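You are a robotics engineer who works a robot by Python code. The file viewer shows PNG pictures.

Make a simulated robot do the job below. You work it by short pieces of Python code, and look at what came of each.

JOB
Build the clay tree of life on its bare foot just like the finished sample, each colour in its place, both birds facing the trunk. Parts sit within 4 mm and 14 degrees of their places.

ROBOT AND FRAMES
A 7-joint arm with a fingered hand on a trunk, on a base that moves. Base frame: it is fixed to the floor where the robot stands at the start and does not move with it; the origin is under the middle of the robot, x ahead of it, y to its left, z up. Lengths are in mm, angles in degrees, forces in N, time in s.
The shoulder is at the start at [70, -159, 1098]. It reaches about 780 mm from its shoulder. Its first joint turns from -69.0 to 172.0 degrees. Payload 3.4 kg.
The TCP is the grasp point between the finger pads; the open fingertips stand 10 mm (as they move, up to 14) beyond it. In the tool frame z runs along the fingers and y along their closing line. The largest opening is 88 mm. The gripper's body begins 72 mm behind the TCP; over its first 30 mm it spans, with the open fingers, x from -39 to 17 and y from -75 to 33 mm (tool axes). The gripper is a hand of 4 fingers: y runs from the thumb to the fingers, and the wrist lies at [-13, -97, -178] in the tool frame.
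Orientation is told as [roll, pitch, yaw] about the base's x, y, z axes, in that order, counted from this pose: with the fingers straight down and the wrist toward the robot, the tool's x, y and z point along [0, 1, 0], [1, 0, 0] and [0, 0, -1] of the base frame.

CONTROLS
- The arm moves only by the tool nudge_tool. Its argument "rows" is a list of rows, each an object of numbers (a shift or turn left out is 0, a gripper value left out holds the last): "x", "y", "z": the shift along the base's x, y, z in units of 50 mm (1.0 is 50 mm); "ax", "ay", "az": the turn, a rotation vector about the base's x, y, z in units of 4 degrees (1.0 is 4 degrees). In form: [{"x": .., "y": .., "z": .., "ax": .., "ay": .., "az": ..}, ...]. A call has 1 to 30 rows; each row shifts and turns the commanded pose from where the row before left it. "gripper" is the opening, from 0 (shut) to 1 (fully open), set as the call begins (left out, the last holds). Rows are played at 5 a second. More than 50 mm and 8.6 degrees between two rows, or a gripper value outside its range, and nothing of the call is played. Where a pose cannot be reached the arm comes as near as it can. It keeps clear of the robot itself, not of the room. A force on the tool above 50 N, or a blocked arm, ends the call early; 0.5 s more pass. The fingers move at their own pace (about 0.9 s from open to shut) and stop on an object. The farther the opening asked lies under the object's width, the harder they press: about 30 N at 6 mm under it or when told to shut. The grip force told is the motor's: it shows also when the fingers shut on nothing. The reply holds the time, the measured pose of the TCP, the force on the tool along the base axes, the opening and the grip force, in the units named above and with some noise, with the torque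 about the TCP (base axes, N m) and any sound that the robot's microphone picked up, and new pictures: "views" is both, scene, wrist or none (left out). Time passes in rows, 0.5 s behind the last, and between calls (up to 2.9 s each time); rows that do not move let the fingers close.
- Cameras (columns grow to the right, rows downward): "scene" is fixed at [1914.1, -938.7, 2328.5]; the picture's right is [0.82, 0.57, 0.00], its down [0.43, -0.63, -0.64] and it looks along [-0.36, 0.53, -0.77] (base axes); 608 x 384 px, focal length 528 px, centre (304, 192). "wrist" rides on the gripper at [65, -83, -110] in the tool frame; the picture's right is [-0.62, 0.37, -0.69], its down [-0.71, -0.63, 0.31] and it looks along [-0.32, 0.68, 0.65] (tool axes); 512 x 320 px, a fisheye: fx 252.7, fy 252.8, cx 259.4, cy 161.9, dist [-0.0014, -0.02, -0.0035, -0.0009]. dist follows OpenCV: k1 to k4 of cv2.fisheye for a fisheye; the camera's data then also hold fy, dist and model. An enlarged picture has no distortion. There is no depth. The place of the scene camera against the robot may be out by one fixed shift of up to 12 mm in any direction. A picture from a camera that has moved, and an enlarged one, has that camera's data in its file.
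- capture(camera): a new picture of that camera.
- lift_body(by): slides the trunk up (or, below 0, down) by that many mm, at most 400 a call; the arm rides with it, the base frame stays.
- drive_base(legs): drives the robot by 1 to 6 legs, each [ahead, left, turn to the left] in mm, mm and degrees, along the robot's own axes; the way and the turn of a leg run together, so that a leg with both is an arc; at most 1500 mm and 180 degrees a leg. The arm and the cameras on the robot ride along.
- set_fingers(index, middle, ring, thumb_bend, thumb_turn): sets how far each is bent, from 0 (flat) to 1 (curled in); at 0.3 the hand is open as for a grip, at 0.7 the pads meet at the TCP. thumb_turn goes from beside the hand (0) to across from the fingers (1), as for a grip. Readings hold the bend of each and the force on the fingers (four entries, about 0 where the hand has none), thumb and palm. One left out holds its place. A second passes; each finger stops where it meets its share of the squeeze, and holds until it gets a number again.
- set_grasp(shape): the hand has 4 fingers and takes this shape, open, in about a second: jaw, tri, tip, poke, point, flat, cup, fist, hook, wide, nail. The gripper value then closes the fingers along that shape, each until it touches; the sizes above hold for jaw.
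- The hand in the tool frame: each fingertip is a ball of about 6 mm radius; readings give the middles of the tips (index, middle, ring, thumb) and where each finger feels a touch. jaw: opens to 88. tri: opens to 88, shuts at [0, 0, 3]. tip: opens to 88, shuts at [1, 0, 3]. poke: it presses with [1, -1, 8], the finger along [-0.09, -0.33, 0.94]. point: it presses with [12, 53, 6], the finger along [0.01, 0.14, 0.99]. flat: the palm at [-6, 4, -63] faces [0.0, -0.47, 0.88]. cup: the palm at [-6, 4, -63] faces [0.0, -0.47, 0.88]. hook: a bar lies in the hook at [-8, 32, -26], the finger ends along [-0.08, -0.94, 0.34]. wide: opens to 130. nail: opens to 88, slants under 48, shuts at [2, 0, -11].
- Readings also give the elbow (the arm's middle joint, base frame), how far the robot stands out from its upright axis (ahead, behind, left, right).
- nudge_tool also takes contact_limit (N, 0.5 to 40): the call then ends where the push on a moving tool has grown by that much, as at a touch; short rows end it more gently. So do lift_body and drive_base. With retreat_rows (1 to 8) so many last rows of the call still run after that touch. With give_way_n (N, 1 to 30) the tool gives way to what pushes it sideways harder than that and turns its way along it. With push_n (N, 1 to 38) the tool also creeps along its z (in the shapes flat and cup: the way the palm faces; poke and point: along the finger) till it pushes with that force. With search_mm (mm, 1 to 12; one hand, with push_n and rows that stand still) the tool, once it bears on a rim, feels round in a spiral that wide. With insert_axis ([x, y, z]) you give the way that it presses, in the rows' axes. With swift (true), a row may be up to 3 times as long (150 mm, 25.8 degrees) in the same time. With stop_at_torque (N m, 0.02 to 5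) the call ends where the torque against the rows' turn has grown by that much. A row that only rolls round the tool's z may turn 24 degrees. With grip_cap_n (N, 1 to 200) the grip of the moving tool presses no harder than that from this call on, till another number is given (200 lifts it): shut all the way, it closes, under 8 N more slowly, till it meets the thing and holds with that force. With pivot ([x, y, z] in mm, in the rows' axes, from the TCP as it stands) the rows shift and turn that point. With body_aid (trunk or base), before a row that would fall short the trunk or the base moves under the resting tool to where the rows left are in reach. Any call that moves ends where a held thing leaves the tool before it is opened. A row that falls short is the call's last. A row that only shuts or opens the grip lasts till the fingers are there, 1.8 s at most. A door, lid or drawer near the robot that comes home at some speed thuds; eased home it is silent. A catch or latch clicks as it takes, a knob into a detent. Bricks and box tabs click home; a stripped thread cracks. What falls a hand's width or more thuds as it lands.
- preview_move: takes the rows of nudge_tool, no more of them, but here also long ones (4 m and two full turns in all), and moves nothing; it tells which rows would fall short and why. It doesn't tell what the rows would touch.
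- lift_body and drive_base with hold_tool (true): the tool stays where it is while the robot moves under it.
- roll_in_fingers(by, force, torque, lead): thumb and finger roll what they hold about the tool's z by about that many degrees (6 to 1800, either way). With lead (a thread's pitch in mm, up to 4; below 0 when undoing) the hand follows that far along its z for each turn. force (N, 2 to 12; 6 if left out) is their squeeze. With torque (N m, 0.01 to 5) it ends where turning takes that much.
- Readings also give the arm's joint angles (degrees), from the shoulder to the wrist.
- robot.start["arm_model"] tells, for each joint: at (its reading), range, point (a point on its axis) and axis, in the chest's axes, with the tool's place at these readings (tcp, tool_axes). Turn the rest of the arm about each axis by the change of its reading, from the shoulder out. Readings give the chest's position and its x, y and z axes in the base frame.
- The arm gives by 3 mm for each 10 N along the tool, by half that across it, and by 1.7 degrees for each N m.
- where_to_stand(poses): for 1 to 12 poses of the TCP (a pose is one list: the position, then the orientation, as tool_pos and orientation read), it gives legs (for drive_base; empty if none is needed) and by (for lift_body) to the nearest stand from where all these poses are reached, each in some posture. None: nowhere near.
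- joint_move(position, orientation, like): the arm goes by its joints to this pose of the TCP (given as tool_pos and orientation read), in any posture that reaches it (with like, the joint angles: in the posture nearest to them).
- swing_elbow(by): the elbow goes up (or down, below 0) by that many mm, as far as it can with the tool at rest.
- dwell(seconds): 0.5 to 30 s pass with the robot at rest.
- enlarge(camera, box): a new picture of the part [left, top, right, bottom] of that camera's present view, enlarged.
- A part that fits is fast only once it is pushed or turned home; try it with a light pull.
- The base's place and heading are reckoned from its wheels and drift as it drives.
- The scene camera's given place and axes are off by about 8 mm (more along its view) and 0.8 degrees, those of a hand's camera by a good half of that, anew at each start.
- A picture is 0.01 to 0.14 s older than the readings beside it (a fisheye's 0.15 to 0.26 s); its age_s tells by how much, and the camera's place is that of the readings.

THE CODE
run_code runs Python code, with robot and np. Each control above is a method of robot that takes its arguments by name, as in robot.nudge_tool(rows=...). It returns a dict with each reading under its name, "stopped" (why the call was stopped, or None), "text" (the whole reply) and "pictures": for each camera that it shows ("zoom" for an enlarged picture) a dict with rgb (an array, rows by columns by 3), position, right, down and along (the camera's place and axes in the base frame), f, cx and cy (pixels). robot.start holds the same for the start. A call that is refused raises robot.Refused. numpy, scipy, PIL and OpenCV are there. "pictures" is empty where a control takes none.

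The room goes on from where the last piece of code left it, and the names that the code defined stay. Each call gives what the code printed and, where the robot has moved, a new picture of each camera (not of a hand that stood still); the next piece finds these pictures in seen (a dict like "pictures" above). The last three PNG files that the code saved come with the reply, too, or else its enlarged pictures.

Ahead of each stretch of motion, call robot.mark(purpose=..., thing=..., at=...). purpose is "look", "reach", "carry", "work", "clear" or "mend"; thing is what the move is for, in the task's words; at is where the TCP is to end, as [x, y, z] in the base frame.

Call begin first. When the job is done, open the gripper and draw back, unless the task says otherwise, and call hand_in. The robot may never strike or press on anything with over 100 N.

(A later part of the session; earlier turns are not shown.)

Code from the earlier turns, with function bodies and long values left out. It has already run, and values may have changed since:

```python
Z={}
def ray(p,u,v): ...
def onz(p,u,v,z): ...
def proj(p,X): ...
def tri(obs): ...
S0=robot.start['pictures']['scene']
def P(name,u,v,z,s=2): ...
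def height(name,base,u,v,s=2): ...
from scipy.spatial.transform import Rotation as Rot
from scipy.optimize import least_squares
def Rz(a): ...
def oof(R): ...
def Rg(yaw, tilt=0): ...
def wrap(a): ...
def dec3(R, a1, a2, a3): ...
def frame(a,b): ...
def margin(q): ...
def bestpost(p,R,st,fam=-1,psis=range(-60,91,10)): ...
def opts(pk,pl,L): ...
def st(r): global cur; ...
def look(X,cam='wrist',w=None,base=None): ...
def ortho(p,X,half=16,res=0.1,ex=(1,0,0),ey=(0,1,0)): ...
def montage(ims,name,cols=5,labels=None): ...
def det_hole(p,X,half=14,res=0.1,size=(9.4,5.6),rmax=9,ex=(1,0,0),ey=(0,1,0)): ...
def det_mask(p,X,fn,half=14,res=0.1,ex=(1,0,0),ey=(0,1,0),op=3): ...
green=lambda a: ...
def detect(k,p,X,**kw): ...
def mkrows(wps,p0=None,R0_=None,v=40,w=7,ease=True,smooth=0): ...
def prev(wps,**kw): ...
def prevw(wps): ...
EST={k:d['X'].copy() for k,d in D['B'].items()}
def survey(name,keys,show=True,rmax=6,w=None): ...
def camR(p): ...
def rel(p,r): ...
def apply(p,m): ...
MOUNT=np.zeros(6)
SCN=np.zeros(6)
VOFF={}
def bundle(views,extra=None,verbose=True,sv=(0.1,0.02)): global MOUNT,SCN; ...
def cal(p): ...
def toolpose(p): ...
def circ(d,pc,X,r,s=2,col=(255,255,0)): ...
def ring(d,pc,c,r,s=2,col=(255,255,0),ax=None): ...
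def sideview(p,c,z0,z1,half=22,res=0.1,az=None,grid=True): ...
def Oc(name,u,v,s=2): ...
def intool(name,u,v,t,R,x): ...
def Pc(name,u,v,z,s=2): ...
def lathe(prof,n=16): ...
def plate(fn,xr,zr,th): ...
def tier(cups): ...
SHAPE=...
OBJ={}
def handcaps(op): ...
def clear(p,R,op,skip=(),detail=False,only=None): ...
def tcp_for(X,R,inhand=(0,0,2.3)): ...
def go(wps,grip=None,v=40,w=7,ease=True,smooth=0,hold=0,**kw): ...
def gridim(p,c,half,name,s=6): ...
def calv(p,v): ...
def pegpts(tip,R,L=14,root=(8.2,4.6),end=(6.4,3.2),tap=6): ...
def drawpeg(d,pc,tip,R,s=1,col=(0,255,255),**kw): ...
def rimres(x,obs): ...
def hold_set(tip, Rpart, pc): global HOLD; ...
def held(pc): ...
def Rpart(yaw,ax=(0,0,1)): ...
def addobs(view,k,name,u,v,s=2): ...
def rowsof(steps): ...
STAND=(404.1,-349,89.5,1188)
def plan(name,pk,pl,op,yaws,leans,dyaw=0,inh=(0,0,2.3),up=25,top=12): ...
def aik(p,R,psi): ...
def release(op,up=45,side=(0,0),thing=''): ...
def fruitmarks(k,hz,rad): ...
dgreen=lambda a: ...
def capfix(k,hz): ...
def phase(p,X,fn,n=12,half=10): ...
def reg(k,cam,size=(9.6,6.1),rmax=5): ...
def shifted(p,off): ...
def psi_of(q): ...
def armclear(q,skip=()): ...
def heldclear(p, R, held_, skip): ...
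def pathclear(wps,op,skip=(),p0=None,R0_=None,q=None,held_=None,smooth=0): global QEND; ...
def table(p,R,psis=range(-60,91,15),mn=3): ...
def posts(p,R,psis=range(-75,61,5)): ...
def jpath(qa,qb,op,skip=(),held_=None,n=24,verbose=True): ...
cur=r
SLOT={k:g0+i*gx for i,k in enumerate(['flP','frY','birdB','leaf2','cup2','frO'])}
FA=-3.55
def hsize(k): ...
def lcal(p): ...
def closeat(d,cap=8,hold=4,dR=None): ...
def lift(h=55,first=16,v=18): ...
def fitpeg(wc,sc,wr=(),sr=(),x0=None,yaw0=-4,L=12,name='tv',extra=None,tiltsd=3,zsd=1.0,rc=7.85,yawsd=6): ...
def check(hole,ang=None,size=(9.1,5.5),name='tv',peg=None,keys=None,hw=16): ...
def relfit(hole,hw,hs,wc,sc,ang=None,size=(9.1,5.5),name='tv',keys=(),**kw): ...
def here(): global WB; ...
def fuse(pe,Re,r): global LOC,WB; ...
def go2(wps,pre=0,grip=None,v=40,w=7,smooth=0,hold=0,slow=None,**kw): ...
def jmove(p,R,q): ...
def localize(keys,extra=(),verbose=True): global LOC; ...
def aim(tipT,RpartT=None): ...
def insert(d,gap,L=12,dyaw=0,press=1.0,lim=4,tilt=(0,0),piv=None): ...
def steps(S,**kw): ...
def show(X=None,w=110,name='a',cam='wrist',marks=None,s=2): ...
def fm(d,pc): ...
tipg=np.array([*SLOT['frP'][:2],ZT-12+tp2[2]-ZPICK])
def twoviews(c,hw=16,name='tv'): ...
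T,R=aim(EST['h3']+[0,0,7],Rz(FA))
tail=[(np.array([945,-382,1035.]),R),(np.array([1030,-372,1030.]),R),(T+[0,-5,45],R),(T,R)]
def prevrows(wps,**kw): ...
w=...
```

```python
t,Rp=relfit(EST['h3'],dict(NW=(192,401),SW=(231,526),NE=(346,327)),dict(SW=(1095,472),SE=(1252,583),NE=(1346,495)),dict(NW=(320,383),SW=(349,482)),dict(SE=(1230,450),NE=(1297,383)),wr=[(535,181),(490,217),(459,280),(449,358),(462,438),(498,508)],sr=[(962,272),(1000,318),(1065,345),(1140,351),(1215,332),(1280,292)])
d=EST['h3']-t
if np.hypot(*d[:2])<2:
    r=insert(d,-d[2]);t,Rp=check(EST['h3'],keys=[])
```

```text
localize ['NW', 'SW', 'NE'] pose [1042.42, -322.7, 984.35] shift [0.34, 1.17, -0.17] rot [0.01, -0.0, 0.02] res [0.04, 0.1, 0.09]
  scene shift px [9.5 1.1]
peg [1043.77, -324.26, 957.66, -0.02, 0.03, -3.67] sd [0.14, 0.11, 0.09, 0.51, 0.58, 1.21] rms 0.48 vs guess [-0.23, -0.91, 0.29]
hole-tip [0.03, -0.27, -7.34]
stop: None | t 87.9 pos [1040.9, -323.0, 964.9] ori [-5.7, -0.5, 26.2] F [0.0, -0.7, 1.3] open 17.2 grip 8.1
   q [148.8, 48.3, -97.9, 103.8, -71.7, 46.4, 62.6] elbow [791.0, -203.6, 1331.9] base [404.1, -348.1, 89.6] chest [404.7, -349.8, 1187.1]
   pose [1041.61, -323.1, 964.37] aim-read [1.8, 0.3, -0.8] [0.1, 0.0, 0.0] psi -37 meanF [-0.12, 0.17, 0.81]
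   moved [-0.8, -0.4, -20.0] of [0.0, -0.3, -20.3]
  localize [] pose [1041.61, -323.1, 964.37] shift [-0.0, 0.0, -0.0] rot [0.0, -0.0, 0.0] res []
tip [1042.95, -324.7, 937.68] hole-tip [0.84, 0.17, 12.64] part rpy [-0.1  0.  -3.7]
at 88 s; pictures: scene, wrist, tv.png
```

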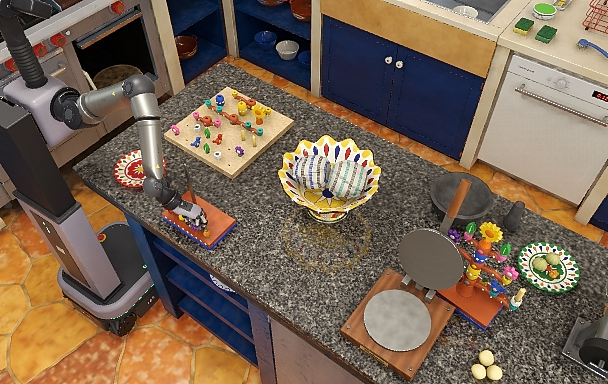

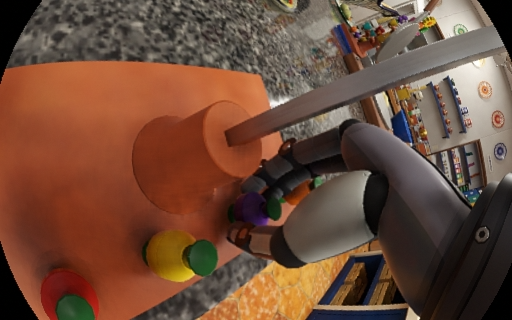

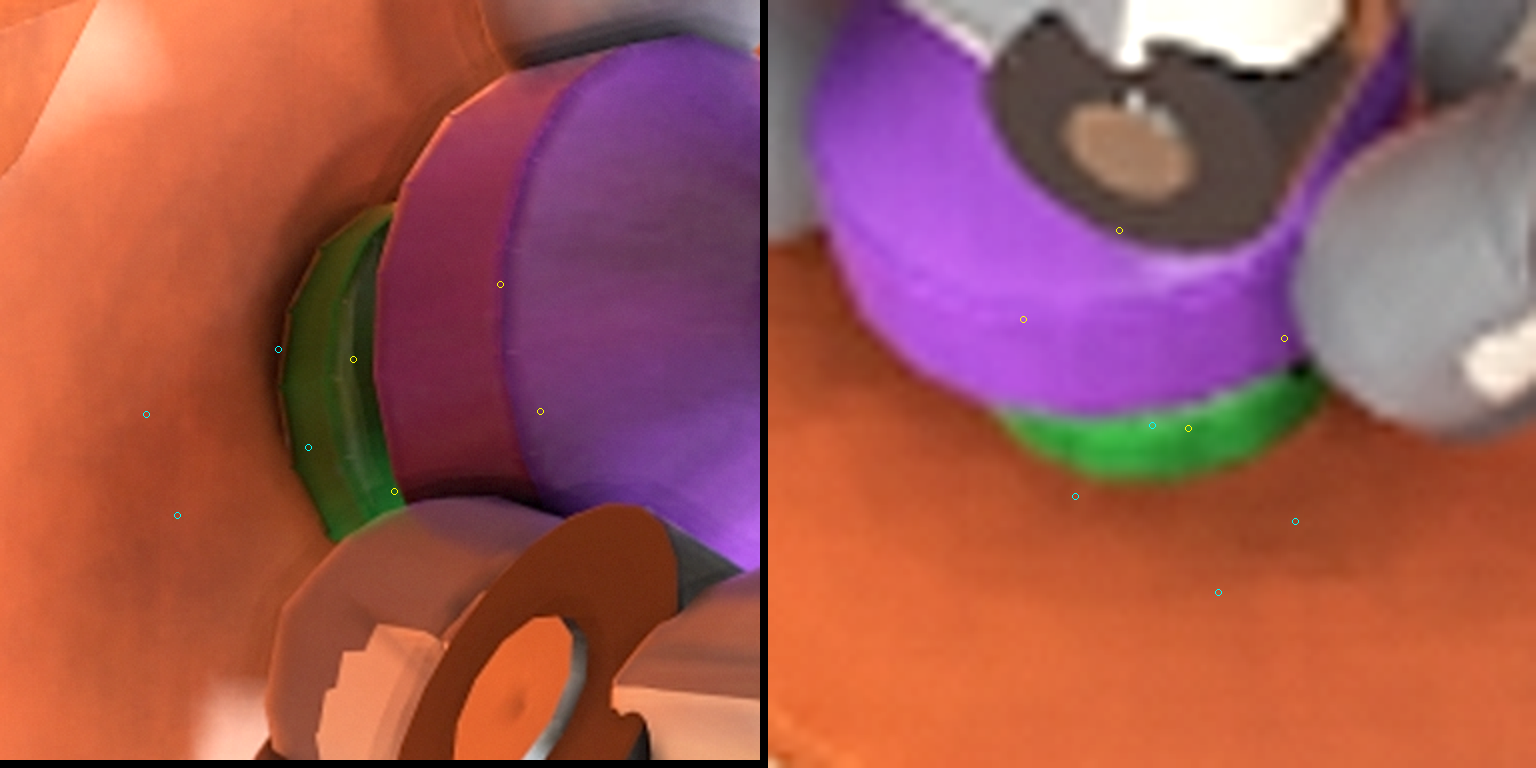

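```python
OBJ['frP']=('fruitP',EST['h3'].copy(),0)
addobs('G','rodSW','wr',862,533);addobs('G','rodNW','wr',838,497);addobs('S','rodSW','r1',484,86);addobs('S','rodNW','r1',505,67)
addobs('H','rodSW','wr2',486,581);addobs('H','rodNW','wr2',462,514)
EST['rodSW']=np.array([1013.3,-284,1202.]);EST['rodNW']=np.array([1013.5,-279.5,1202.])
E0={k:v.copy() for k,v in EST.items()};M0=MOUNT.copy();S0_=SCN.copy()
bundle(['B','C','D','E','F','G','H','I','S'],sv=(0.8,0.13),verbose=False)
print(MOUNT.round(2),SCN.round(2));print({k:(EST[k]-E0[k]).round(1).tolist() for k in('h1','h4','pinkH','tealH','yelH','t_frO')},EST['rodSW'],EST['rodNW'],VOFF['H'].round(2))
zr=(EST['rodSW'][2]+EST['rodNW'][2])/2
cs=[Pc('r1',*uv,zr) for uv in[(484,86),(505,67),(541,89),(521,107)]];print('rod top',np.mean(cs,0),cs)
zc_=EST['h1'][2]+48
cb_=[Pc('r2',*uv,zc_) for uv in[(843,74),(908,117),(944,85)]];print('rod base',(cb_[0]+cb_[2])/2,cb_,'cone',Pc('f1',594,459,EST['h1'][2]),'by holes',(EST['h2']+EST['h3'])/2+Rz(FA)@[0,40,0])
print('cone top h',height('f1',P('f1',594,459,942),578,388))
montage([sideview(Z['t2'],EST['tealH'],925,1000,half=25,res=0.125),sideview(Z['t2'],EST['beadY'],925,1020,half=25,res=0.125),sideview(Z['t2'],EST['beadB'],925,1020,half=25,res=0.125)],'m',3)
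```

```text
[-0.4  0.5  4.   0.3 -0.1  0.2] [-37.3  15.8 -22.2   0.2   0.7   1.2]
{'h1': [0.2, 0.9, 0.8], 'h4': [0.1, 1.2, 0.8], 'pinkH': [0.1, -0.1, 0.8], 'tealH': [-0.1, -0.1, 0.8], 'yelH': [-0.2, -0.2, 0.8], 't_frO': [-0.0, 0.5, 0.9]} [1013.  -283.  1202.3] [1013.6 -279.2 1202.5] [-0.   1.7  2.1  0.4 -0.  -0.3]
rod top [1017.2 -281.3 1202.4] [array([1013.3, -283.5, 1202.4]), array([1013.3, -278.7, 1202.4]), array([1021.1, -279.2, 1202.4]), array([1021. , -283.8, 1202.4])]
rod base [1018.7 -283.   999. ] [array([1012.7, -285.8,  999. ]), array([1024.2, -286.7,  999. ]), array([1024.7, -280.3,  999. ])] cone [1016.9 -282.3  951. ] by holes [1016.4 -281.6  951. ]
cone top h (np.float64(988.4742686792445), np.float64(0.7368711104847869))
at 88 s; pictures: m.png
```

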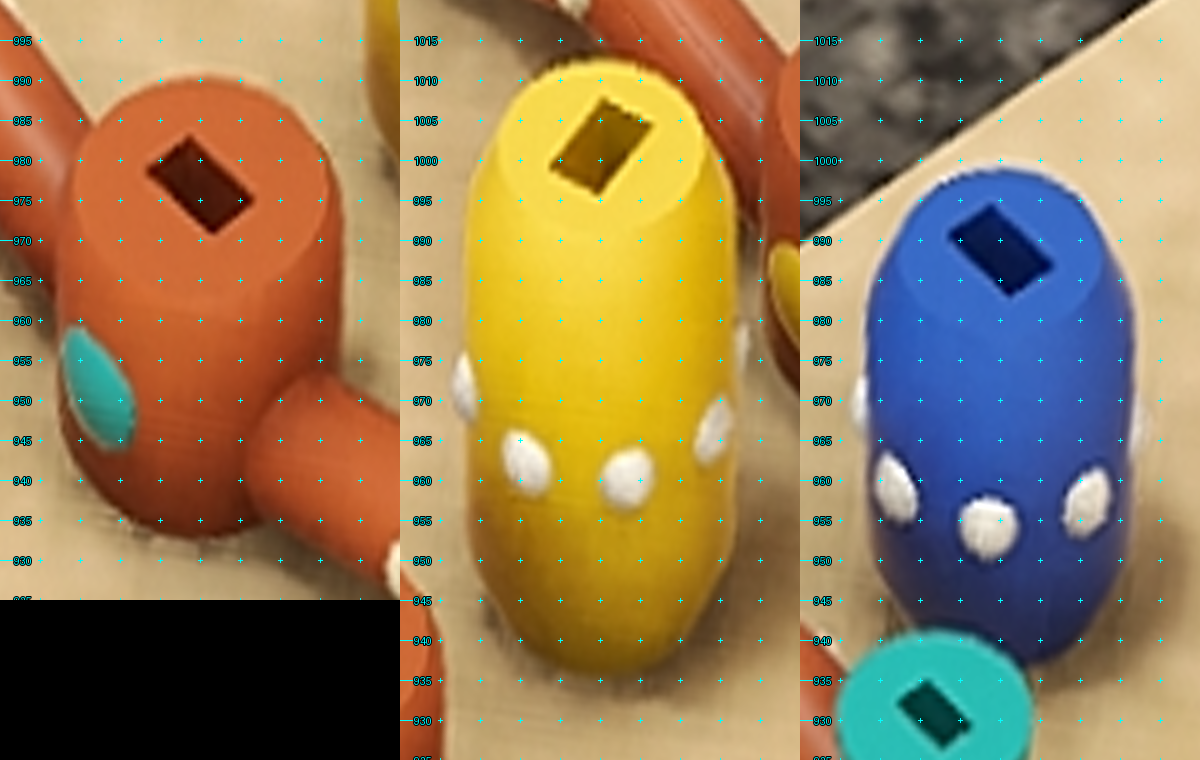

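```python
ZT=946.8;ZF=951.0;FA=-3.45
for k in SLOT:
    SLOT[k]=SLOT[k]+[0,0.3,0];SLOT[k][2]=ZT
    if k not in('frR','frO'):EST['t_'+k]=SLOT[k].copy()
for k in OBJ:
    if k in SLOT and not k.startswith('fr'):OBJ[k]=(OBJ[k][0],SLOT[k].copy(),OBJ[k][2])
for k,e in dict(pink='pinkH',teal='tealH',yel='yelH',beadY='beadY',beadB='beadB').items():OBJ[k]=(OBJ[k][0],np.array([*EST[e][:2],ZT]),OBJ[k][2])
for k,h in dict(frR='h1',frY='h2',frP='h3',frO='h4').items():OBJ[k]=(OBJ[k][0],EST[h].copy(),0)
RODB=np.array([1016.9,-282.0,996.6]);RODT=np.array([1017.2,-281.3,1202.4]);OBJ['foot']=('foot',np.array([1017,-281.8,ZF]),FA)
def yawof(a,b): d=EST[b]-EST[a];return np.degrees(np.arctan2(d[1],d[0]))
TY=dict(teal=yawof('tealWW','tealEE'),yel=yawof('yelW','yelE'),pink=yawof('pinkW','pinkE'));print(TY)
for k in TY:OBJ[k]=(OBJ[k][0],OBJ[k][1],TY[k])
SHAPE['branchT']=SHAPE['teal'][np.hypot(*SHAPE['teal'][:,:2].T)>19]
OBJ['self']=('branchT',OBJ['teal'][1],TY['teal'])
for l in(25,30,35):
  for y in(-75,-65,-55):
    R_=Rg(y,l);g=tcp_for(OBJ['teal'][1]+[0,0,17],R_,(0,-.5,2.6));h=tcp_for(RODB+[0,0,17],R_,(0,-.5,2.6))
    print(l,y,{k:float(v) for k,v in clear(g,R_,46,['teal'],detail=True).items()},clear(g,R_,31,only=['self']),clear(h,R_,46),round(bestpost(g,R_,STAND,0)[0][0]),round(bestpost(h+[0,0,220],R_,STAND,0,range(-90,60,10))[0][0]))
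del OBJ['self']
Rf=Rg(-62,30);G=tcp_for(OBJ['teal'][1]+[0,0,17],Rf,(0,-.5,2.6))
table(G+[0,0,70],Rf,range(-45,46,15));table(tcp_for(RODT+[0,0,25],Rf),Rf,range(-75,1,15));table(tcp_for(RODB+[0,0,17],Rf),Rf,range(-75,1,15))
```

```text
{'teal': np.float64(-4.552961104288819), 'yel': np.float64(-3.9274180815990705), 'pink': np.float64(6.810016651904917)}
25 -75 {'beadY': 1.9, 'pink': 6.6, 'tray': 9.8, 'self': 11.8} (np.float64(7.9), 'self') (np.float64(11.7), 'foot') 30 34
25 -65 {'pink': 3.8, 'beadY': 7.3, 'tray': 9.9, 'self': 10.6} (np.float64(5.1), 'self') (np.float64(11.9), 'foot') 37 34
25 -55 {'pink': 1.8, 'self': 7.2, 'tray': 9.5, 'beadY': 11.7} (np.float64(1.8), 'self') (np.float64(11.9), 'foot') 43 32
30 -75 {'beadY': 2.7, 'pink': 3.5, 'tray': 9.3, 'self': 9.4} (np.float64(8.3), 'self') (np.float64(11.6), 'foot') 32 34
30 -65 {'pink': 1.7, 'beadY': 7.6, 'tray': 9.3, 'self': 11.0} (np.float64(5.6), 'self') (np.float64(11.4), 'foot') 40 32
30 -55 {'pink': -1.5, 'self': 7.5, 'tray': 9.0, 'beadY': 11.8} (np.float64(2.0), 'self') (np.float64(11.5), 'foot') 43 32
35 -75 {'pink': 0.4, 'beadY': 3.5, 'self': 6.8, 'tray': 8.7} (np.float64(6.8), 'self') (np.float64(11.3), 'foot') 32 33
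35 -65 {'pink': -0.2, 'beadY': 7.6, 'tray': 8.9, 'self': 10.7} (np.float64(6.0), 'self') (np.float64(11.1), 'foot') 40 31
35 -55 {'pink': -4.9, 'self': 7.7, 'tray': 8.5, 'beadY': 11.8} (np.float64(2.3), 'self') (np.float64(11.1), 'foot') 42 32
-45 [([116, -13, -45, 75, -1, -62, 143], 10)]
-30 [([122, -5, -33, 75, -17, -63, 153], 17)]
-15 [([127, 3, -21, 75, 147, 67, -18], 16), ([127, 3, -21, 75, -33, -67, 162], 9)]
0 [([129, 12, -9, 75, 133, 73, -10], 31)]
15 [([130, 21, 2, 75, 119, 80, -5], 34)]
30 [([128, 31, 14, 75, 107, 88, -2], 26)]
45 [([124, 39, 29, 75, 95, 97, 0], 17)]
-75 [([119, 15, -118, 110, -108, 53, -157], 15), ([119, 15, -118, 110, 72, -53, 23], 29)]
-60 [([130, 10, -112, 110, -122, 42, -150], 21), ([130, 10, -112, 110, 58, -42, 30], 32)]
-45 [([142, 6, -105, 110, -141, 33, -137], 22), ([142, 6, -105, 110, 39, -33, 43], 27)]
-30 [([155, 3, -98, 110, 11, -28, 65], 15)]
-15 []
0 []
-75 [([102, 21, -83, 123, 117, -35, 0], 42)]
-60 [([116, 23, -82, 123, -59, 24, 167], 4), ([116, 23, -82, 123, 121, -24, -13], 42)]
-45 [([131, 24, -81, 123, -43, 14, 142], 30), ([131, 24, -81, 123, 137, -14, -38], 26)]
-30 [([146, 27, -81, 123, 12, 10, 78], 24)]
-15 [([161, 29, -81, 123, 51, 17, 30], 9), ([161, 29, -81, 123, -129, -17, -150], 9)]
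0 []
at 88 s; pictures: none, as the robot has not moved
```

```python
SHAPE['rod']=np.array([[sx*6,sy*3.4,z] for z in np.arange(75,255,2.) for sx in(-1,0,1) for sy in(-1,1)])
OBJ['rod']=('rod',OBJ['foot'][1],FA)
for l in(24,27,30):
  for y in(-78,-74,-70,-66):
    R_=Rg(y,l);g=tcp_for(OBJ['teal'][1]+[0,0,18.5],R_,(0,-.5,2.6));h=tcp_for(RODB+[0,0,18.5],R_,(0,-.5,2.6))
    print(l,y,{k:float(v) for k,v in clear(g,R_,41,['teal','tray'],detail=True).items()},float(clear(h,R_,31,only=['rod'])[0]))
del OBJ['rod']
Rf=Rg(-71,27);G=tcp_for(OBJ['teal'][1]+[0,0,18.5],Rf,(0,-.5,2.6))
tp,TR=here()
w1=[(tp+[0,0,20],TR),(tp+[0,-8,50],TR),(np.array([1020,-378,1030.]),TR),(np.array([935,-378,1040.]),TR),(np.array([925,-200,1075.]),Rg(10,5))]
pathclear(w1,27,['tray']);qa=QEND.copy()
for q,psi in posts(G+[0,0,85],Rf,[-15,0,15]):print('---',psi,q.round(),round(margin(q)));jpath(qa,q,30)
w2=[(np.array([890,-20,1075.]),Rg(-30,15)),(G+[0,0,85],Rf),(G,Rf)]
pathclear(w1+w2,41,['teal','tray']);prevw(w1+w2)
```

```text
24 -78 {'beadY': 1.5, 'pink': 6.8, 'beadB': 47.7, 'yel': 55.0} 10.4
24 -74 {'beadY': 3.6, 'pink': 8.6, 'beadB': 47.5, 'birdR': 54.3} 10.4
24 -70 {'beadY': 5.4, 'pink': 6.8, 'beadB': 47.6, 'birdR': 52.5} 10.5
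24 -66 {'pink': 5.1, 'beadY': 7.4, 'beadB': 48.2, 'birdR': 51.1} 10.5
27 -78 {'beadY': 2.0, 'pink': 5.4, 'beadB': 43.1, 'yel': 55.3} 12.4
27 -74 {'beadY': 4.0, 'pink': 6.9, 'beadB': 43.1, 'birdR': 54.4} 12.2
27 -70 {'pink': 5.7, 'beadY': 5.9, 'beadB': 43.5, 'birdR': 52.5} 11.9
27 -66 {'pink': 4.0, 'beadY': 8.0, 'beadB': 44.3, 'birdR': 50.8} 11.7
30 -78 {'beadY': 2.6, 'pink': 4.0, 'beadB': 38.5, 'birdR': 55.5} 12.3
30 -74 {'beadY': 4.4, 'pink': 5.0, 'beadB': 38.7, 'birdR': 54.5} 12.0
30 -70 {'pink': 4.8, 'beadY': 6.4, 'beadB': 39.3, 'birdR': 52.4} 11.8
30 -66 {'pink': 2.7, 'beadY': 8.6, 'beadB': 40.4, 'birdR': 50.6} 11.5
hand [(4.0, 'frP', [1042.0, -323.0, 978.0]), (7.9, 'frP', [1042.0, -325.0, 992.0])] 
arm (48, 'foot', [1042.0, -323.0, 978.0]) margin (22, np.float64(0.0)) maxerr 0.0 end q [127.   7. -96. 133. -78.  55. 104.] psi -55
--- -15 [124.   5. -22.  64. 153.  79. -20.] 11
joint path: hand (47.4, 'beadY', [828.0, 151.0, 1053.0]) arm (126, 'foot') held None dev 280 zmin 1053 zmax 1280 max tilt 94 dq [  -3.   -2.   74.  -68.  231.   24. -124.]
--- -15 [124.   5. -22.  64. -27. -79. 160.] 12
joint path: hand (44.5, 'cand1', [905.0, 129.0, 1051.0]) arm (126, 'foot') held None dev 156 zmin 1050 zmax 1075 max tilt 33 dq [  -3.   -2.   74.  -68.   51. -135.   56.]
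--- 0 [126.  13.  -9.  64. 139.  84. -13.] 25
joint path: hand (47.4, 'beadY', [828.0, 150.0, 1053.0]) arm (115, 'birdR') held None dev 249 zmin 1053 zmax 1238 max tilt 91 dq [  -1.    6.   86.  -68.  217.   29. -118.]
--- 0 [126.  13.  -9.  64. -41. -84. 167.] 5
joint path: hand (9.9, 'cand2', [982.0, 71.0, 1022.0]) arm (115, 'birdR') held None dev 147 zmin 1021 zmax 1075 max tilt 30 dq [  -1.    6.   86.  -68.   37. -139.   62.]
--- 15 [126.  21.   3.  64. 126.  89.  -8.] 26
joint path: hand (47.4, 'beadY', [828.0, 150.0, 1053.0]) arm (85, 'birdR') held None dev 217 zmin 1053 zmax 1198 max tilt 88 dq [  -1.   14.   99.  -68.  204.   34. -112.]
hand [(5.4, 'beadY', [828.0, 150.0, 968.0]), (7.2, 'beadY', [828.0, 150.0, 982.0])] 
arm (48, 'foot', [1042.0, -323.0, 978.0]) margin (0, np.float64(18.5)) maxerr 494.7 end q [  64.   -1. -134.   63.  -90.  102.  172.] psi -139
would fall short: row 6, 7, 8 (row 6: joint 7 at its end (1 is at the shoulder); short by 60.0 mm and 13.0 degrees; another posture of the arm reaches the last pose; with body_aid the robot looks for a place from which the rows are in reach)
fingertips at the last pose, as now bent (base frame): [[839.0, 140.0, 968.0], [828.0, 134.0, 961.0], [786.0, 139.0, 1007.0], [824.0, 164.0, 964.0]]
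at 88 s; pictures: scene, wrist
```

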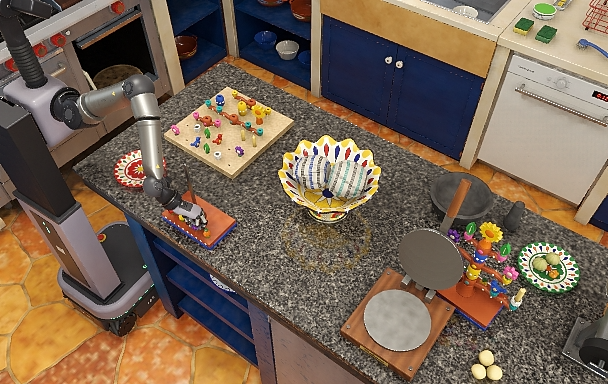

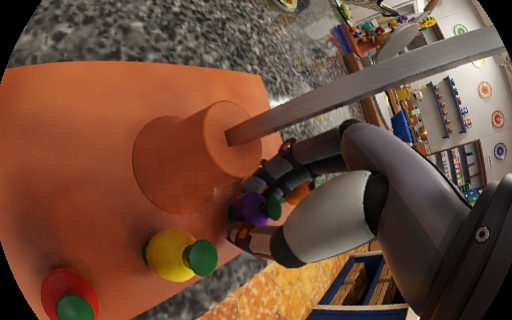

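```python
Rf=Rg(-70,27);G=tcp_for(OBJ['teal'][1]+[0,0,18.5],Rf,(0,-.5,2.6))
robot.mark(purpose='clear',thing='purple fruit',at=[925,-200,1075])
r=go2(w1,pre=2,grip=0.31,smooth=1)
show(EST['h3']+[-20,0,15],cam='scene',w=75,name='b')
qa=np.array(cur['joint angles'])
q=[q for q,psi in posts(G+[0,0,85],Rf,[-22]) if q[5]<0][0];print(q.round());c,dev=jpath(qa,q,30)
if c>30 and dev<190:
    robot.mark(purpose='reach',thing='teal branch tier',at=G.round().tolist())
    r=jmove(G+[0,0,85],Rf,q)
    TT=tcp_for(RODT+[0,0,18.5+12],Rf)
    prevw([(G,Rf),(G+[0,0,100],Rf),(np.array([900,-50,1250.]),Rf),(TT+[0,0,15],Rf),(TT,Rf),(tcp_for(RODB+[0,0,18.5],Rf),Rf)])
```

```text
stop: None | t 91.9 pos [925.5, -201.4, 1074.2] ori [4.6, 0.1, 10.2] F [0.4, -0.4, -0.3] open 25.8 grip 0.0
   q [136.3, 5.9, -93.4, 133.1, -81.3, 46.0, 102.6] elbow [620.7, -91.6, 1385.9] base [404.1, -348.1, 89.5] chest [404.3, -349.3, 1186.7]
   pose [924.89, -200.2, 1074.78] aim-read [0.3, 0.4, 0.5] [0.4, -0.1, -0.1] psi -45 meanF None
[123.   2. -27.  65. -20. -77. 156.]
joint path: hand (47.5, 'beadY', [828.0, 150.0, 1053.0]) arm (133, 'foot') held None dev 162 zmin 1053 zmax 1109 max tilt 35 dq [ -14.   -4.   66.  -68.   61. -123.   54.]
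stop: None | t 95.6 pos [827.7, 149.4, 1052.7] ori [26.7, -0.1, -69.9] F [-0.1, 0.6, -0.3] open 25.8 grip 0.1
   q [122.9, 1.3, -27.7, 65.9, -20.1, -76.8, 155.9] elbow [586.6, -36.2, 1319.4] base [404.1, -348.1, 89.6] chest [403.5, -347.3, 1187.5]
   pose [828.3, 150.64, 1052.43] aim-read [-0.1, -0.4, 0.4] [0.2, -0.2, -0.1] psi -22 meanF None
every row is in reach
fingertips at the last pose, as now bent (base frame): [[1030.0, -298.0, 1017.0], [1018.0, -303.0, 1011.0], [976.0, -291.0, 1050.0], [1010.0, -262.0, 1015.0]]
at 96 s; pictures: scene, wrist, b.png
```

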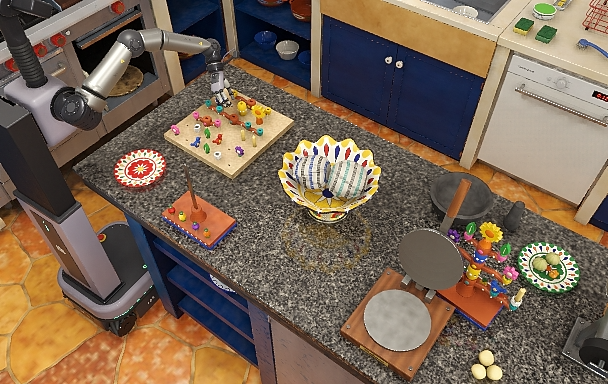

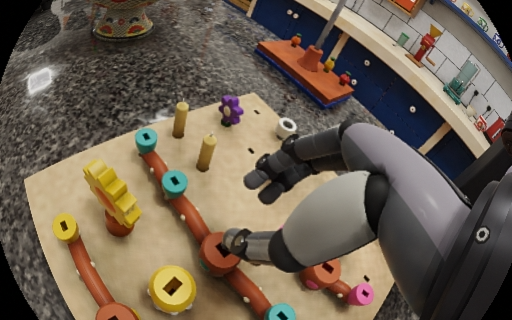

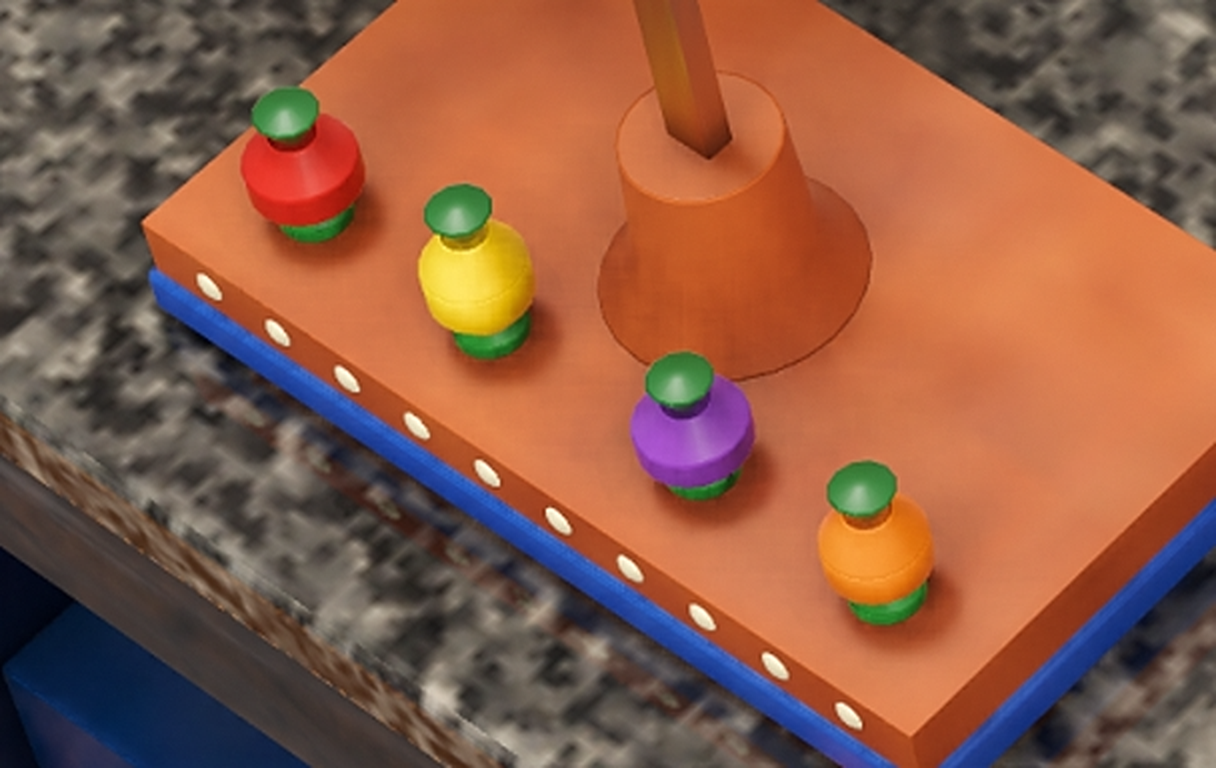

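```python
r=go2([(G+[0,0,40],Rf)],grip=41.5/88,v=25,hold=3)
survey('J',['tealE','tealEE','beadY','yelE','pinkW','t_frR','t_frO'],show=True)
PJ={k:look(X,w=90,base=cal(WB)) for k,X in dict(sun=[908,205,995],cand1=[918,91,975],cand2=[972,88,975]).items()}
montage([PJ[k]['rgb'] for k in PJ],'m3',3,list(PJ))
```

```text
stop: None | t 97.0 pos [827.4, 150.4, 1008.9] ori [27.2, -0.1, -69.9] F [-1.0, 0.8, 0.4] open 38.9 grip 0.1
   q [117.9, 1.1, -27.4, 66.3, -19.0, -72.5, 159.1] elbow [583.2, -20.6, 1296.2] base [404.1, -348.1, 89.5] chest [403.4, -347.3, 1187.5]
   pose [828.01, 150.62, 1008.02] aim-read [0.6, -0.4, -0.9] [-0.0, 0.2, -0.1] psi -24 meanF [-0.22, -0.12, 0.3]
taken  [807.7, 230.7, 1135.6]
tealE [0.8 1.1 0. ] -4.7 [9.3 5.8]
tealEE [0.4 1.1 0. ] -4.6 [9.2 5.9]
beadY [0.9 1.1 0. ] 99.3 [12.7  7.8]
yelE [0.4 0.9 0. ] -3.5 [9.  5.4]
t_frR [0.5 1.4 0. ] -4.2 [9.6 6.1]
t_frO [0.4 1.7 0. ] -4.4 [9.6 6.1]
at 97 s; pictures: scene, wrist, m.png, m3.png
```

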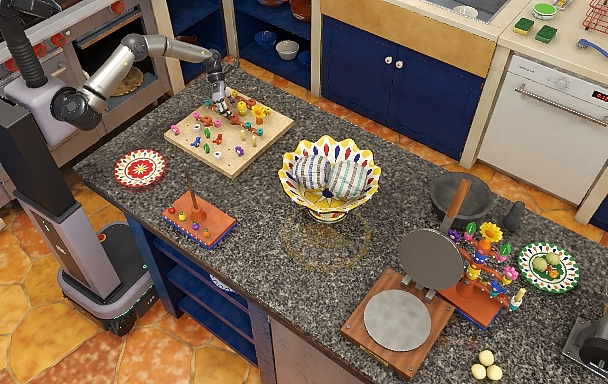

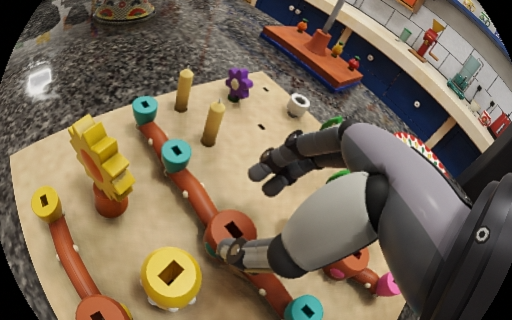

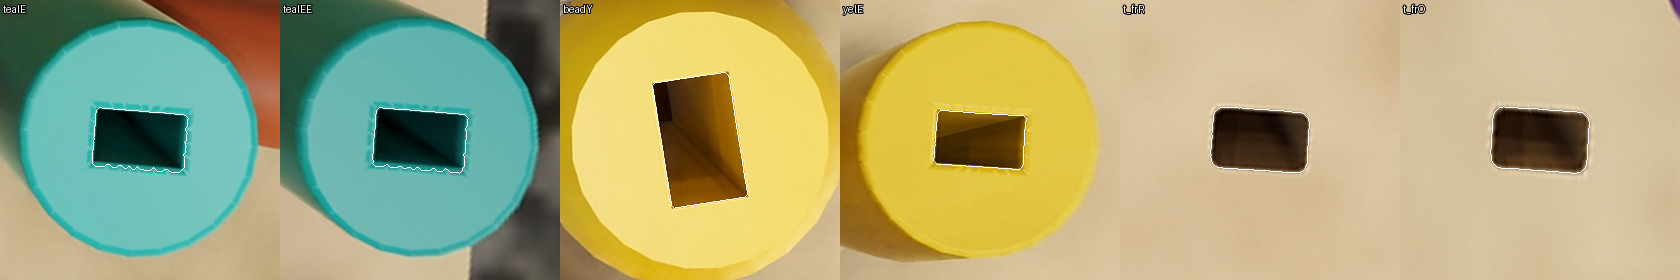

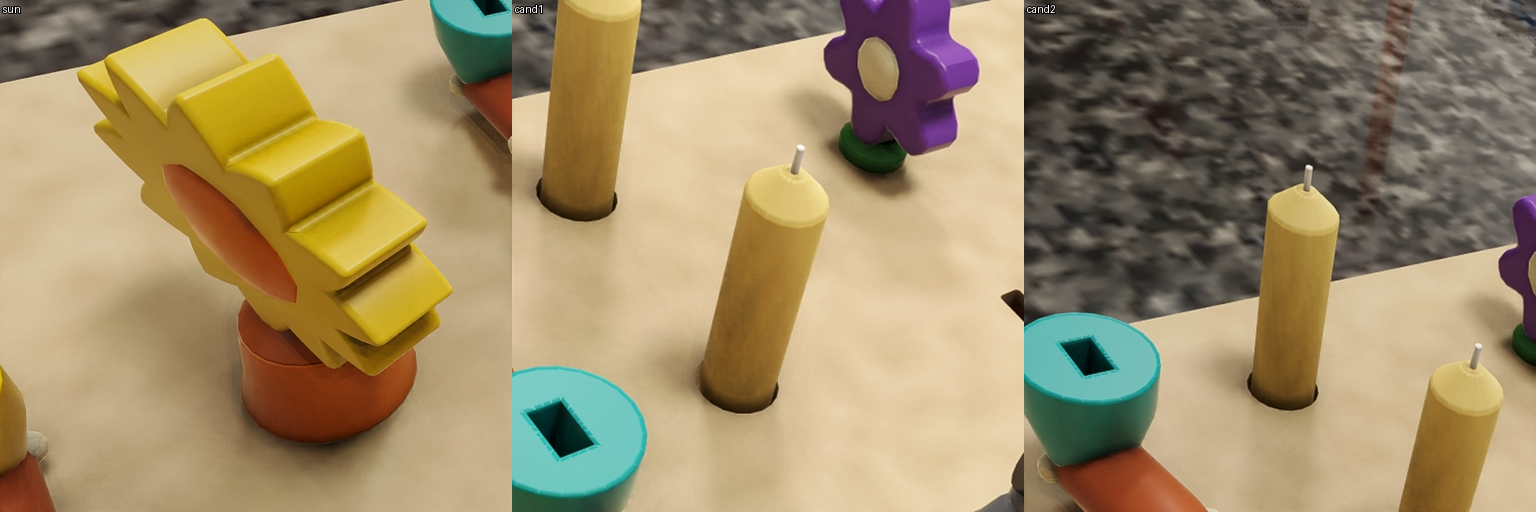

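```python
tp2,TR2=localize(['tealE','tealEE','beadY','yelE','t_frR','t_frO'])
PJc={k:lcal(p) for k,p in PJ.items()}
for k,a,b in[('cand1',(799-512,148),(1018,222)),('cand2',(1309-1024,167),(1152,296))]:print(k,'wick',tri([(PJc[k],*a),Oc('t1',*b)]))
print('cand1 hole',onz(PJc['cand1'],738-512,384,ZT),'cand2 hole',onz(PJc['cand2'],1283-1024,388,ZT),Pc('t1',1033,353,ZT),Pc('t1',1164,425,ZT))
r=go2([(G+[0,0,32],Rf),(G,Rf)],v=6,hold=2,contact_limit=4)
tp2,TR2=localize(['tealE','tealEE','beadY','yelE','t_frR','t_frO']);print(G-tp2)
show(w=170);show(G,cam='scene',w=60,name='b');
```

```text
localize ['tealE', 'tealEE', 'beadY', 'yelE', 't_frR', 't_frO'] pose [827.16, 150.26, 1008.39] shift [-0.84, -0.36, 0.37] rot [0.05, -0.02, 0.04] res [0.1, 0.06, 0.13, 0.16, 0.05, 0.06]
cand1 wick (array([ 918.5,   93.7, 1002.7]), [0.03, 0.03])
cand2 wick (array([ 973.5,   89.5, 1002.6]), [0.14, 0.14])
cand1 hole [918.   93.4 946.8] cand2 hole [973.1  89.5 946.8] [918.5  92.8 946.8] [973.1  89.3 946.8]
stop: None | t 99.3 pos [829.6, 151.1, 967.5] ori [27.2, -0.1, -69.9] F [-0.3, -0.4, -0.5] open 38.9 grip 0.0
   q [112.3, 2.0, -27.1, 63.9, -18.0, -69.9, 161.1] elbow [587.8, -11.3, 1268.8] base [404.1, -348.1, 89.5] chest [403.5, -347.2, 1187.5]
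   pose [829.28, 151.11, 967.74] aim-read [-2.3, -1.5, -0.3] [-0.0, 0.2, -0.1] psi -24 meanF [-0.05, 0.26, 0.03]
  localize ['tealE', 'tealEE', 'beadY', 'yelE', 't_frR', 't_frO'] pose [829.74, 151.49, 967.79] shift [0.46, 0.39, 0.05] rot [-0.01, -0.05, 0.01] res [0.08, 0.09, 0.08, 0.13, 0.07, 0.06]
[-1.5 -1.  -0.2]
at 99 s; pictures: scene, wrist, a.png, b.png
```

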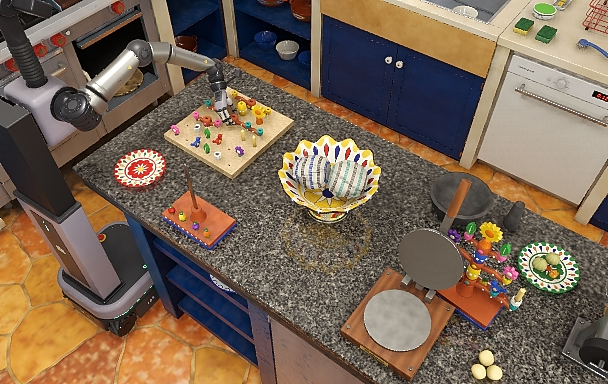

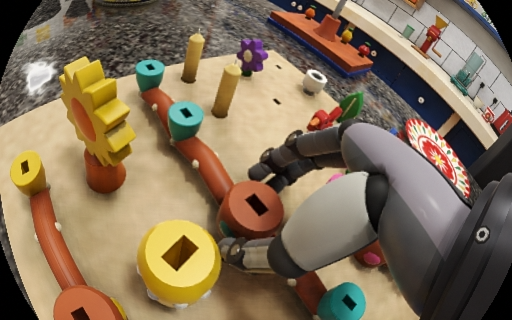

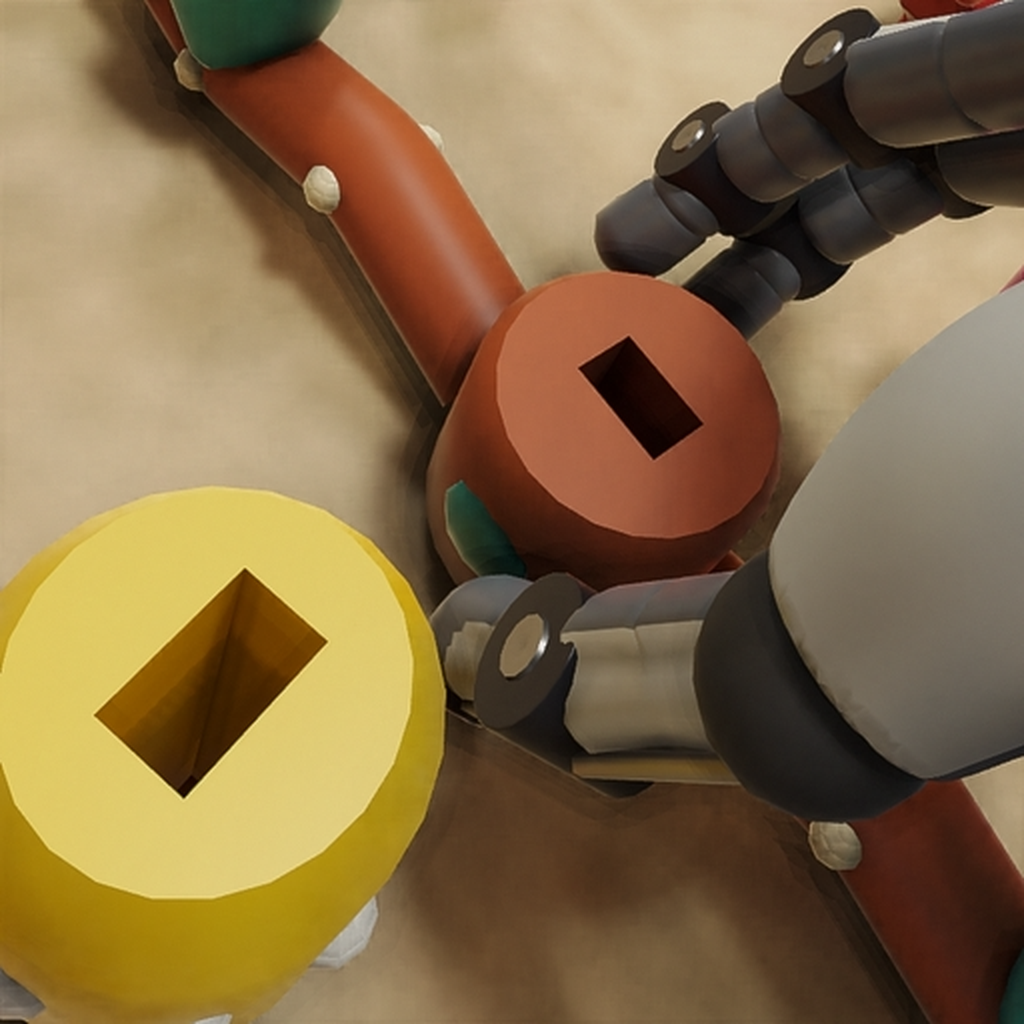

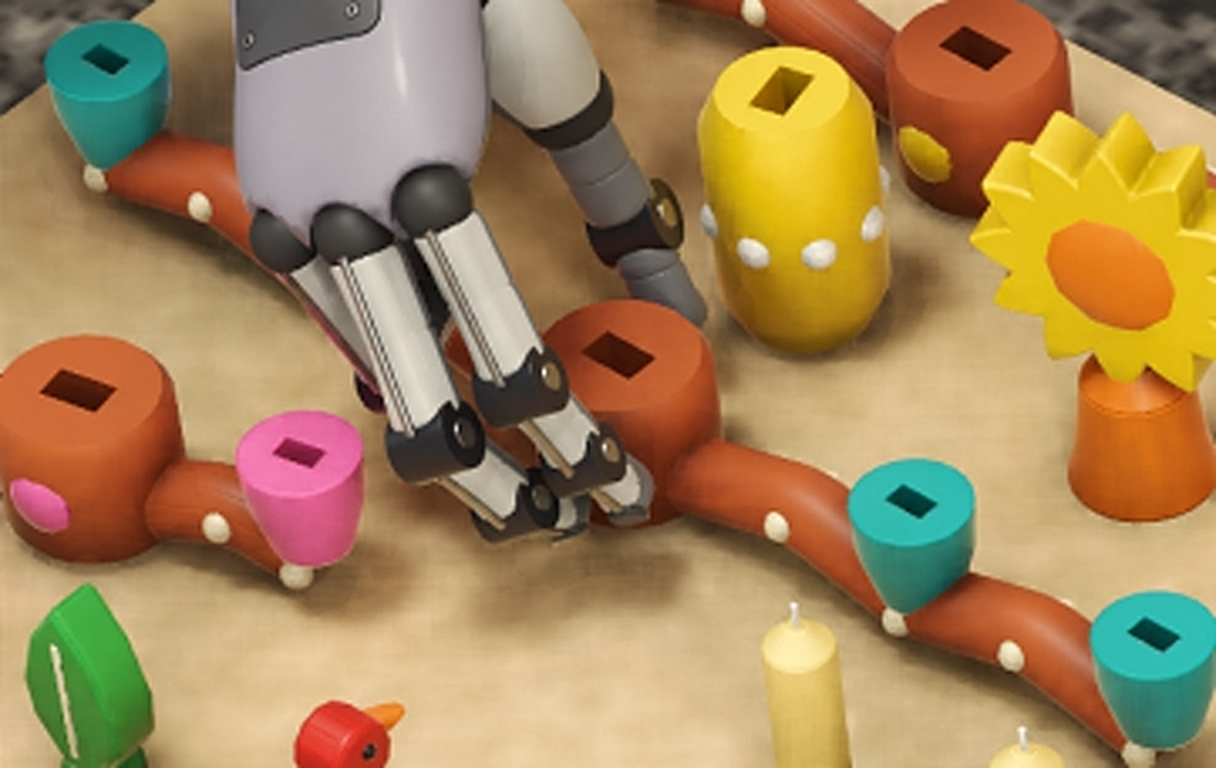

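```python
OBJ['cand1']=('cand',np.array([918.2,93.4,ZT]),0);OBJ['cand2']=('cand',np.array([973.2,89.5,ZT]),0)
closeat([-1.4,-0.9,-0.4],cap=18,hold=4)
TIER=dict(teal=dict(tealWW=-135,tealW=-75,tealH=0,tealE=75,tealEE=135),yel=dict(yelW=-88,yelH=0,yelE=88),pink=dict(pinkW=-50,pinkH=0,pinkE=50),beadY=dict(beadY=0),beadB=dict(beadB=0))
HTOP=dict(teal=30,yel=30,pink=30,beadY=55,beadB=42)
def tierfit(name,t0,R0p,cams=('wrist','scene'),show_=True,zsd=1.0,tsd=3,rmax=6,store=True):
    # pose of a tier (origin: middle of the hub's underside) from its holes
    obs=[];ims=[];labs=[];pw=lcal(WB);angs=[]
    for k,x in TIER[name].items():
        loc=np.array([x,0,HTOP[name] if x==0 else 34.]);X=t0+R0p@loc;sz=hsize(k)
        for cam in cams:
            b=pw if cam=='wrist' else cal(S0);u,v=proj(b,X)
            if cam=='wrist' and not(6<u<506 and 6<v<314):continue
            p=look(X,cam=cam,base=b,w=60 if cam=='scene' else int(np.clip(36*252/np.linalg.norm(X-b['position'])*1.5,60,110)));pc=lcal(p) if cam=='wrist' else cal(p)
            if cam=='scene':pc=dict(pc);pc['cx']+=SOFF[0]*p['f'];pc['cy']+=SOFF[1]*p['f']
            d=det_hole(pc,X,size=sz,rmax=rmax,ex=R0p[:,0],ey=R0p[:,1])
            ok=d is not None and abs(d['dims'][0]-sz[0])<0.7 and abs(d['dims'][1]-sz[1])<0.7
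            if ok:obs.append((k+cam[0],loc,ray(pc,*d['uv'])));ims.append(d['vis'][40:-40,40:-40]);labs.append(k+cam[0]);angs.append((k+cam[0],round(d['ang'],1)))
    def model(x):return t0+x[:3],Rot.from_rotvec(np.radians(x[3:])).as_matrix()@R0p
    def res(x):
        t,R=model(x);out=[x[:2]/4,x[2:3]/zsd,x[3:5]/tsd,x[5:]/5]
        for k,loc,(o,d) in obs:
            E=t+R@loc-o;out.append((E-d*(E@d))/(0.2 if k[-1]=='w' else 0.4))
        for k,a in angs:
            if k[-1]=='w':out.append([(x[5]-a)/0.7])
        return np.concatenate(out)
    s=least_squares(res,np.zeros(6));t,R=model(s.x);sd=np.sqrt(np.diag(np.linalg.inv(s.jac.T@s.jac)))
    print('tier',name,t.round(2).tolist(),'rpy',Rot.from_matrix(R).as_euler('xyz',degrees=True).round(2).tolist(),'delta',s.x.round(2).tolist(),'sd',sd.round(2).tolist())
    print('   ',[(k,round(float(np.linalg.norm(np.cross(t+R@loc-o,d))),2)) for k,loc,(o,d) in obs],angs)
    if show_ and ims:montage(ims,'m',8,labs)
    if store:hold_set(t,R,pw)
    return t,R
SOFF=np.zeros(2)
dd=[]
for k in('beadY','yelE','pinkE','t_frR','yelH'):
    p=look(EST[k],cam='scene',w=60,base=cal(S0));d=det_hole(cal(p),EST[k],size=hsize(k),rmax=4)
    if d is not None:dd.append((d['uv']-proj(cal(p),EST[k]))/p['f']);print(k,d['X']-EST[k],d['dims'])
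SOFF=np.median(dd,0);print(SOFF*2000)
tp2,TR2=localize(['beadY','yelE','t_frR','t_frO','yelH'])
t,Rp=tierfit('teal',OBJ['teal'][1].copy(),Rz(TY['teal']))
```

```text
stop: None | t 100.9 pos [828.1, 149.2, 967.2] ori [27.2, -0.2, -69.9] F [0.2, 0.8, 0.1] open 25.8 grip 18.1
   q [112.5, 1.7, -27.1, 64.7, -17.9, -69.6, 161.3] elbow [586.1, -15.2, 1270.3] base [404.1, -348.1, 89.5] chest [403.6, -347.0, 1187.5]
   pose [828.42, 150.44, 967.36] aim-read [-0.2, 0.3, 0.1] [0.2, 0.0, -0.0] psi -25 meanF [0.39, 0.46, 0.22]
[8.3, 8.2, 0.0, 0.1, 16.8, 0.0] [[7.6, 18.7, 3.7], [-8.0, 20.1, 3.1], [-21.3, -6.1, -52.0], [0.3, -20.9, 3.5]]
beadY [ 0.2 -0.   0. ] [12.7  7.8]
yelE [ 0.2 -0.1  0. ] [8.9 5.4]
pinkE [0.2 0.  0. ] [9.  5.3]
t_frR [-0.2  0.2  0. ] [9.6 6.1]
yelH [ 0.2 -0.   0. ] [13.   8.1]
[0.1 0.1]
  localize ['beadY', 'yelE', 't_frR', 't_frO'] pose [828.38, 150.18, 967.3] shift [-0.04, -0.26, -0.06] rot [-0.06, -0.05, 0.06] res [0.06, 0.08, 0.04, 0.02]
tier teal [828.39, 149.43, 946.72] rpy [0.41, -0.06, -3.34] delta [-0.81, -1.9, -0.08, 0.41, -0.09, 1.22] sd [0.15, 1.34, 0.19, 2.38, 0.18, 0.09]
    [('tealWWs', 0.13), ('tealHw', 0.12), ('tealHs', 0.23), ('tealEw', 0.02), ('tealEs', 0.12), ('tealEEw', 0.07), ('tealEEs', 0.19)] [('tealWWs', np.float64(-1.2)), ('tealHw', np.float64(1.4)), ('tealHs', np.float64(2.2)), ('tealEw', np.float64(1.5)), ('tealEs', np.float64(1.3)), ('tealEEw', np.float64(1.1)), ('tealEEs', np.float64(0.2))]
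at 101 s; pictures: scene, wrist, m.png
```

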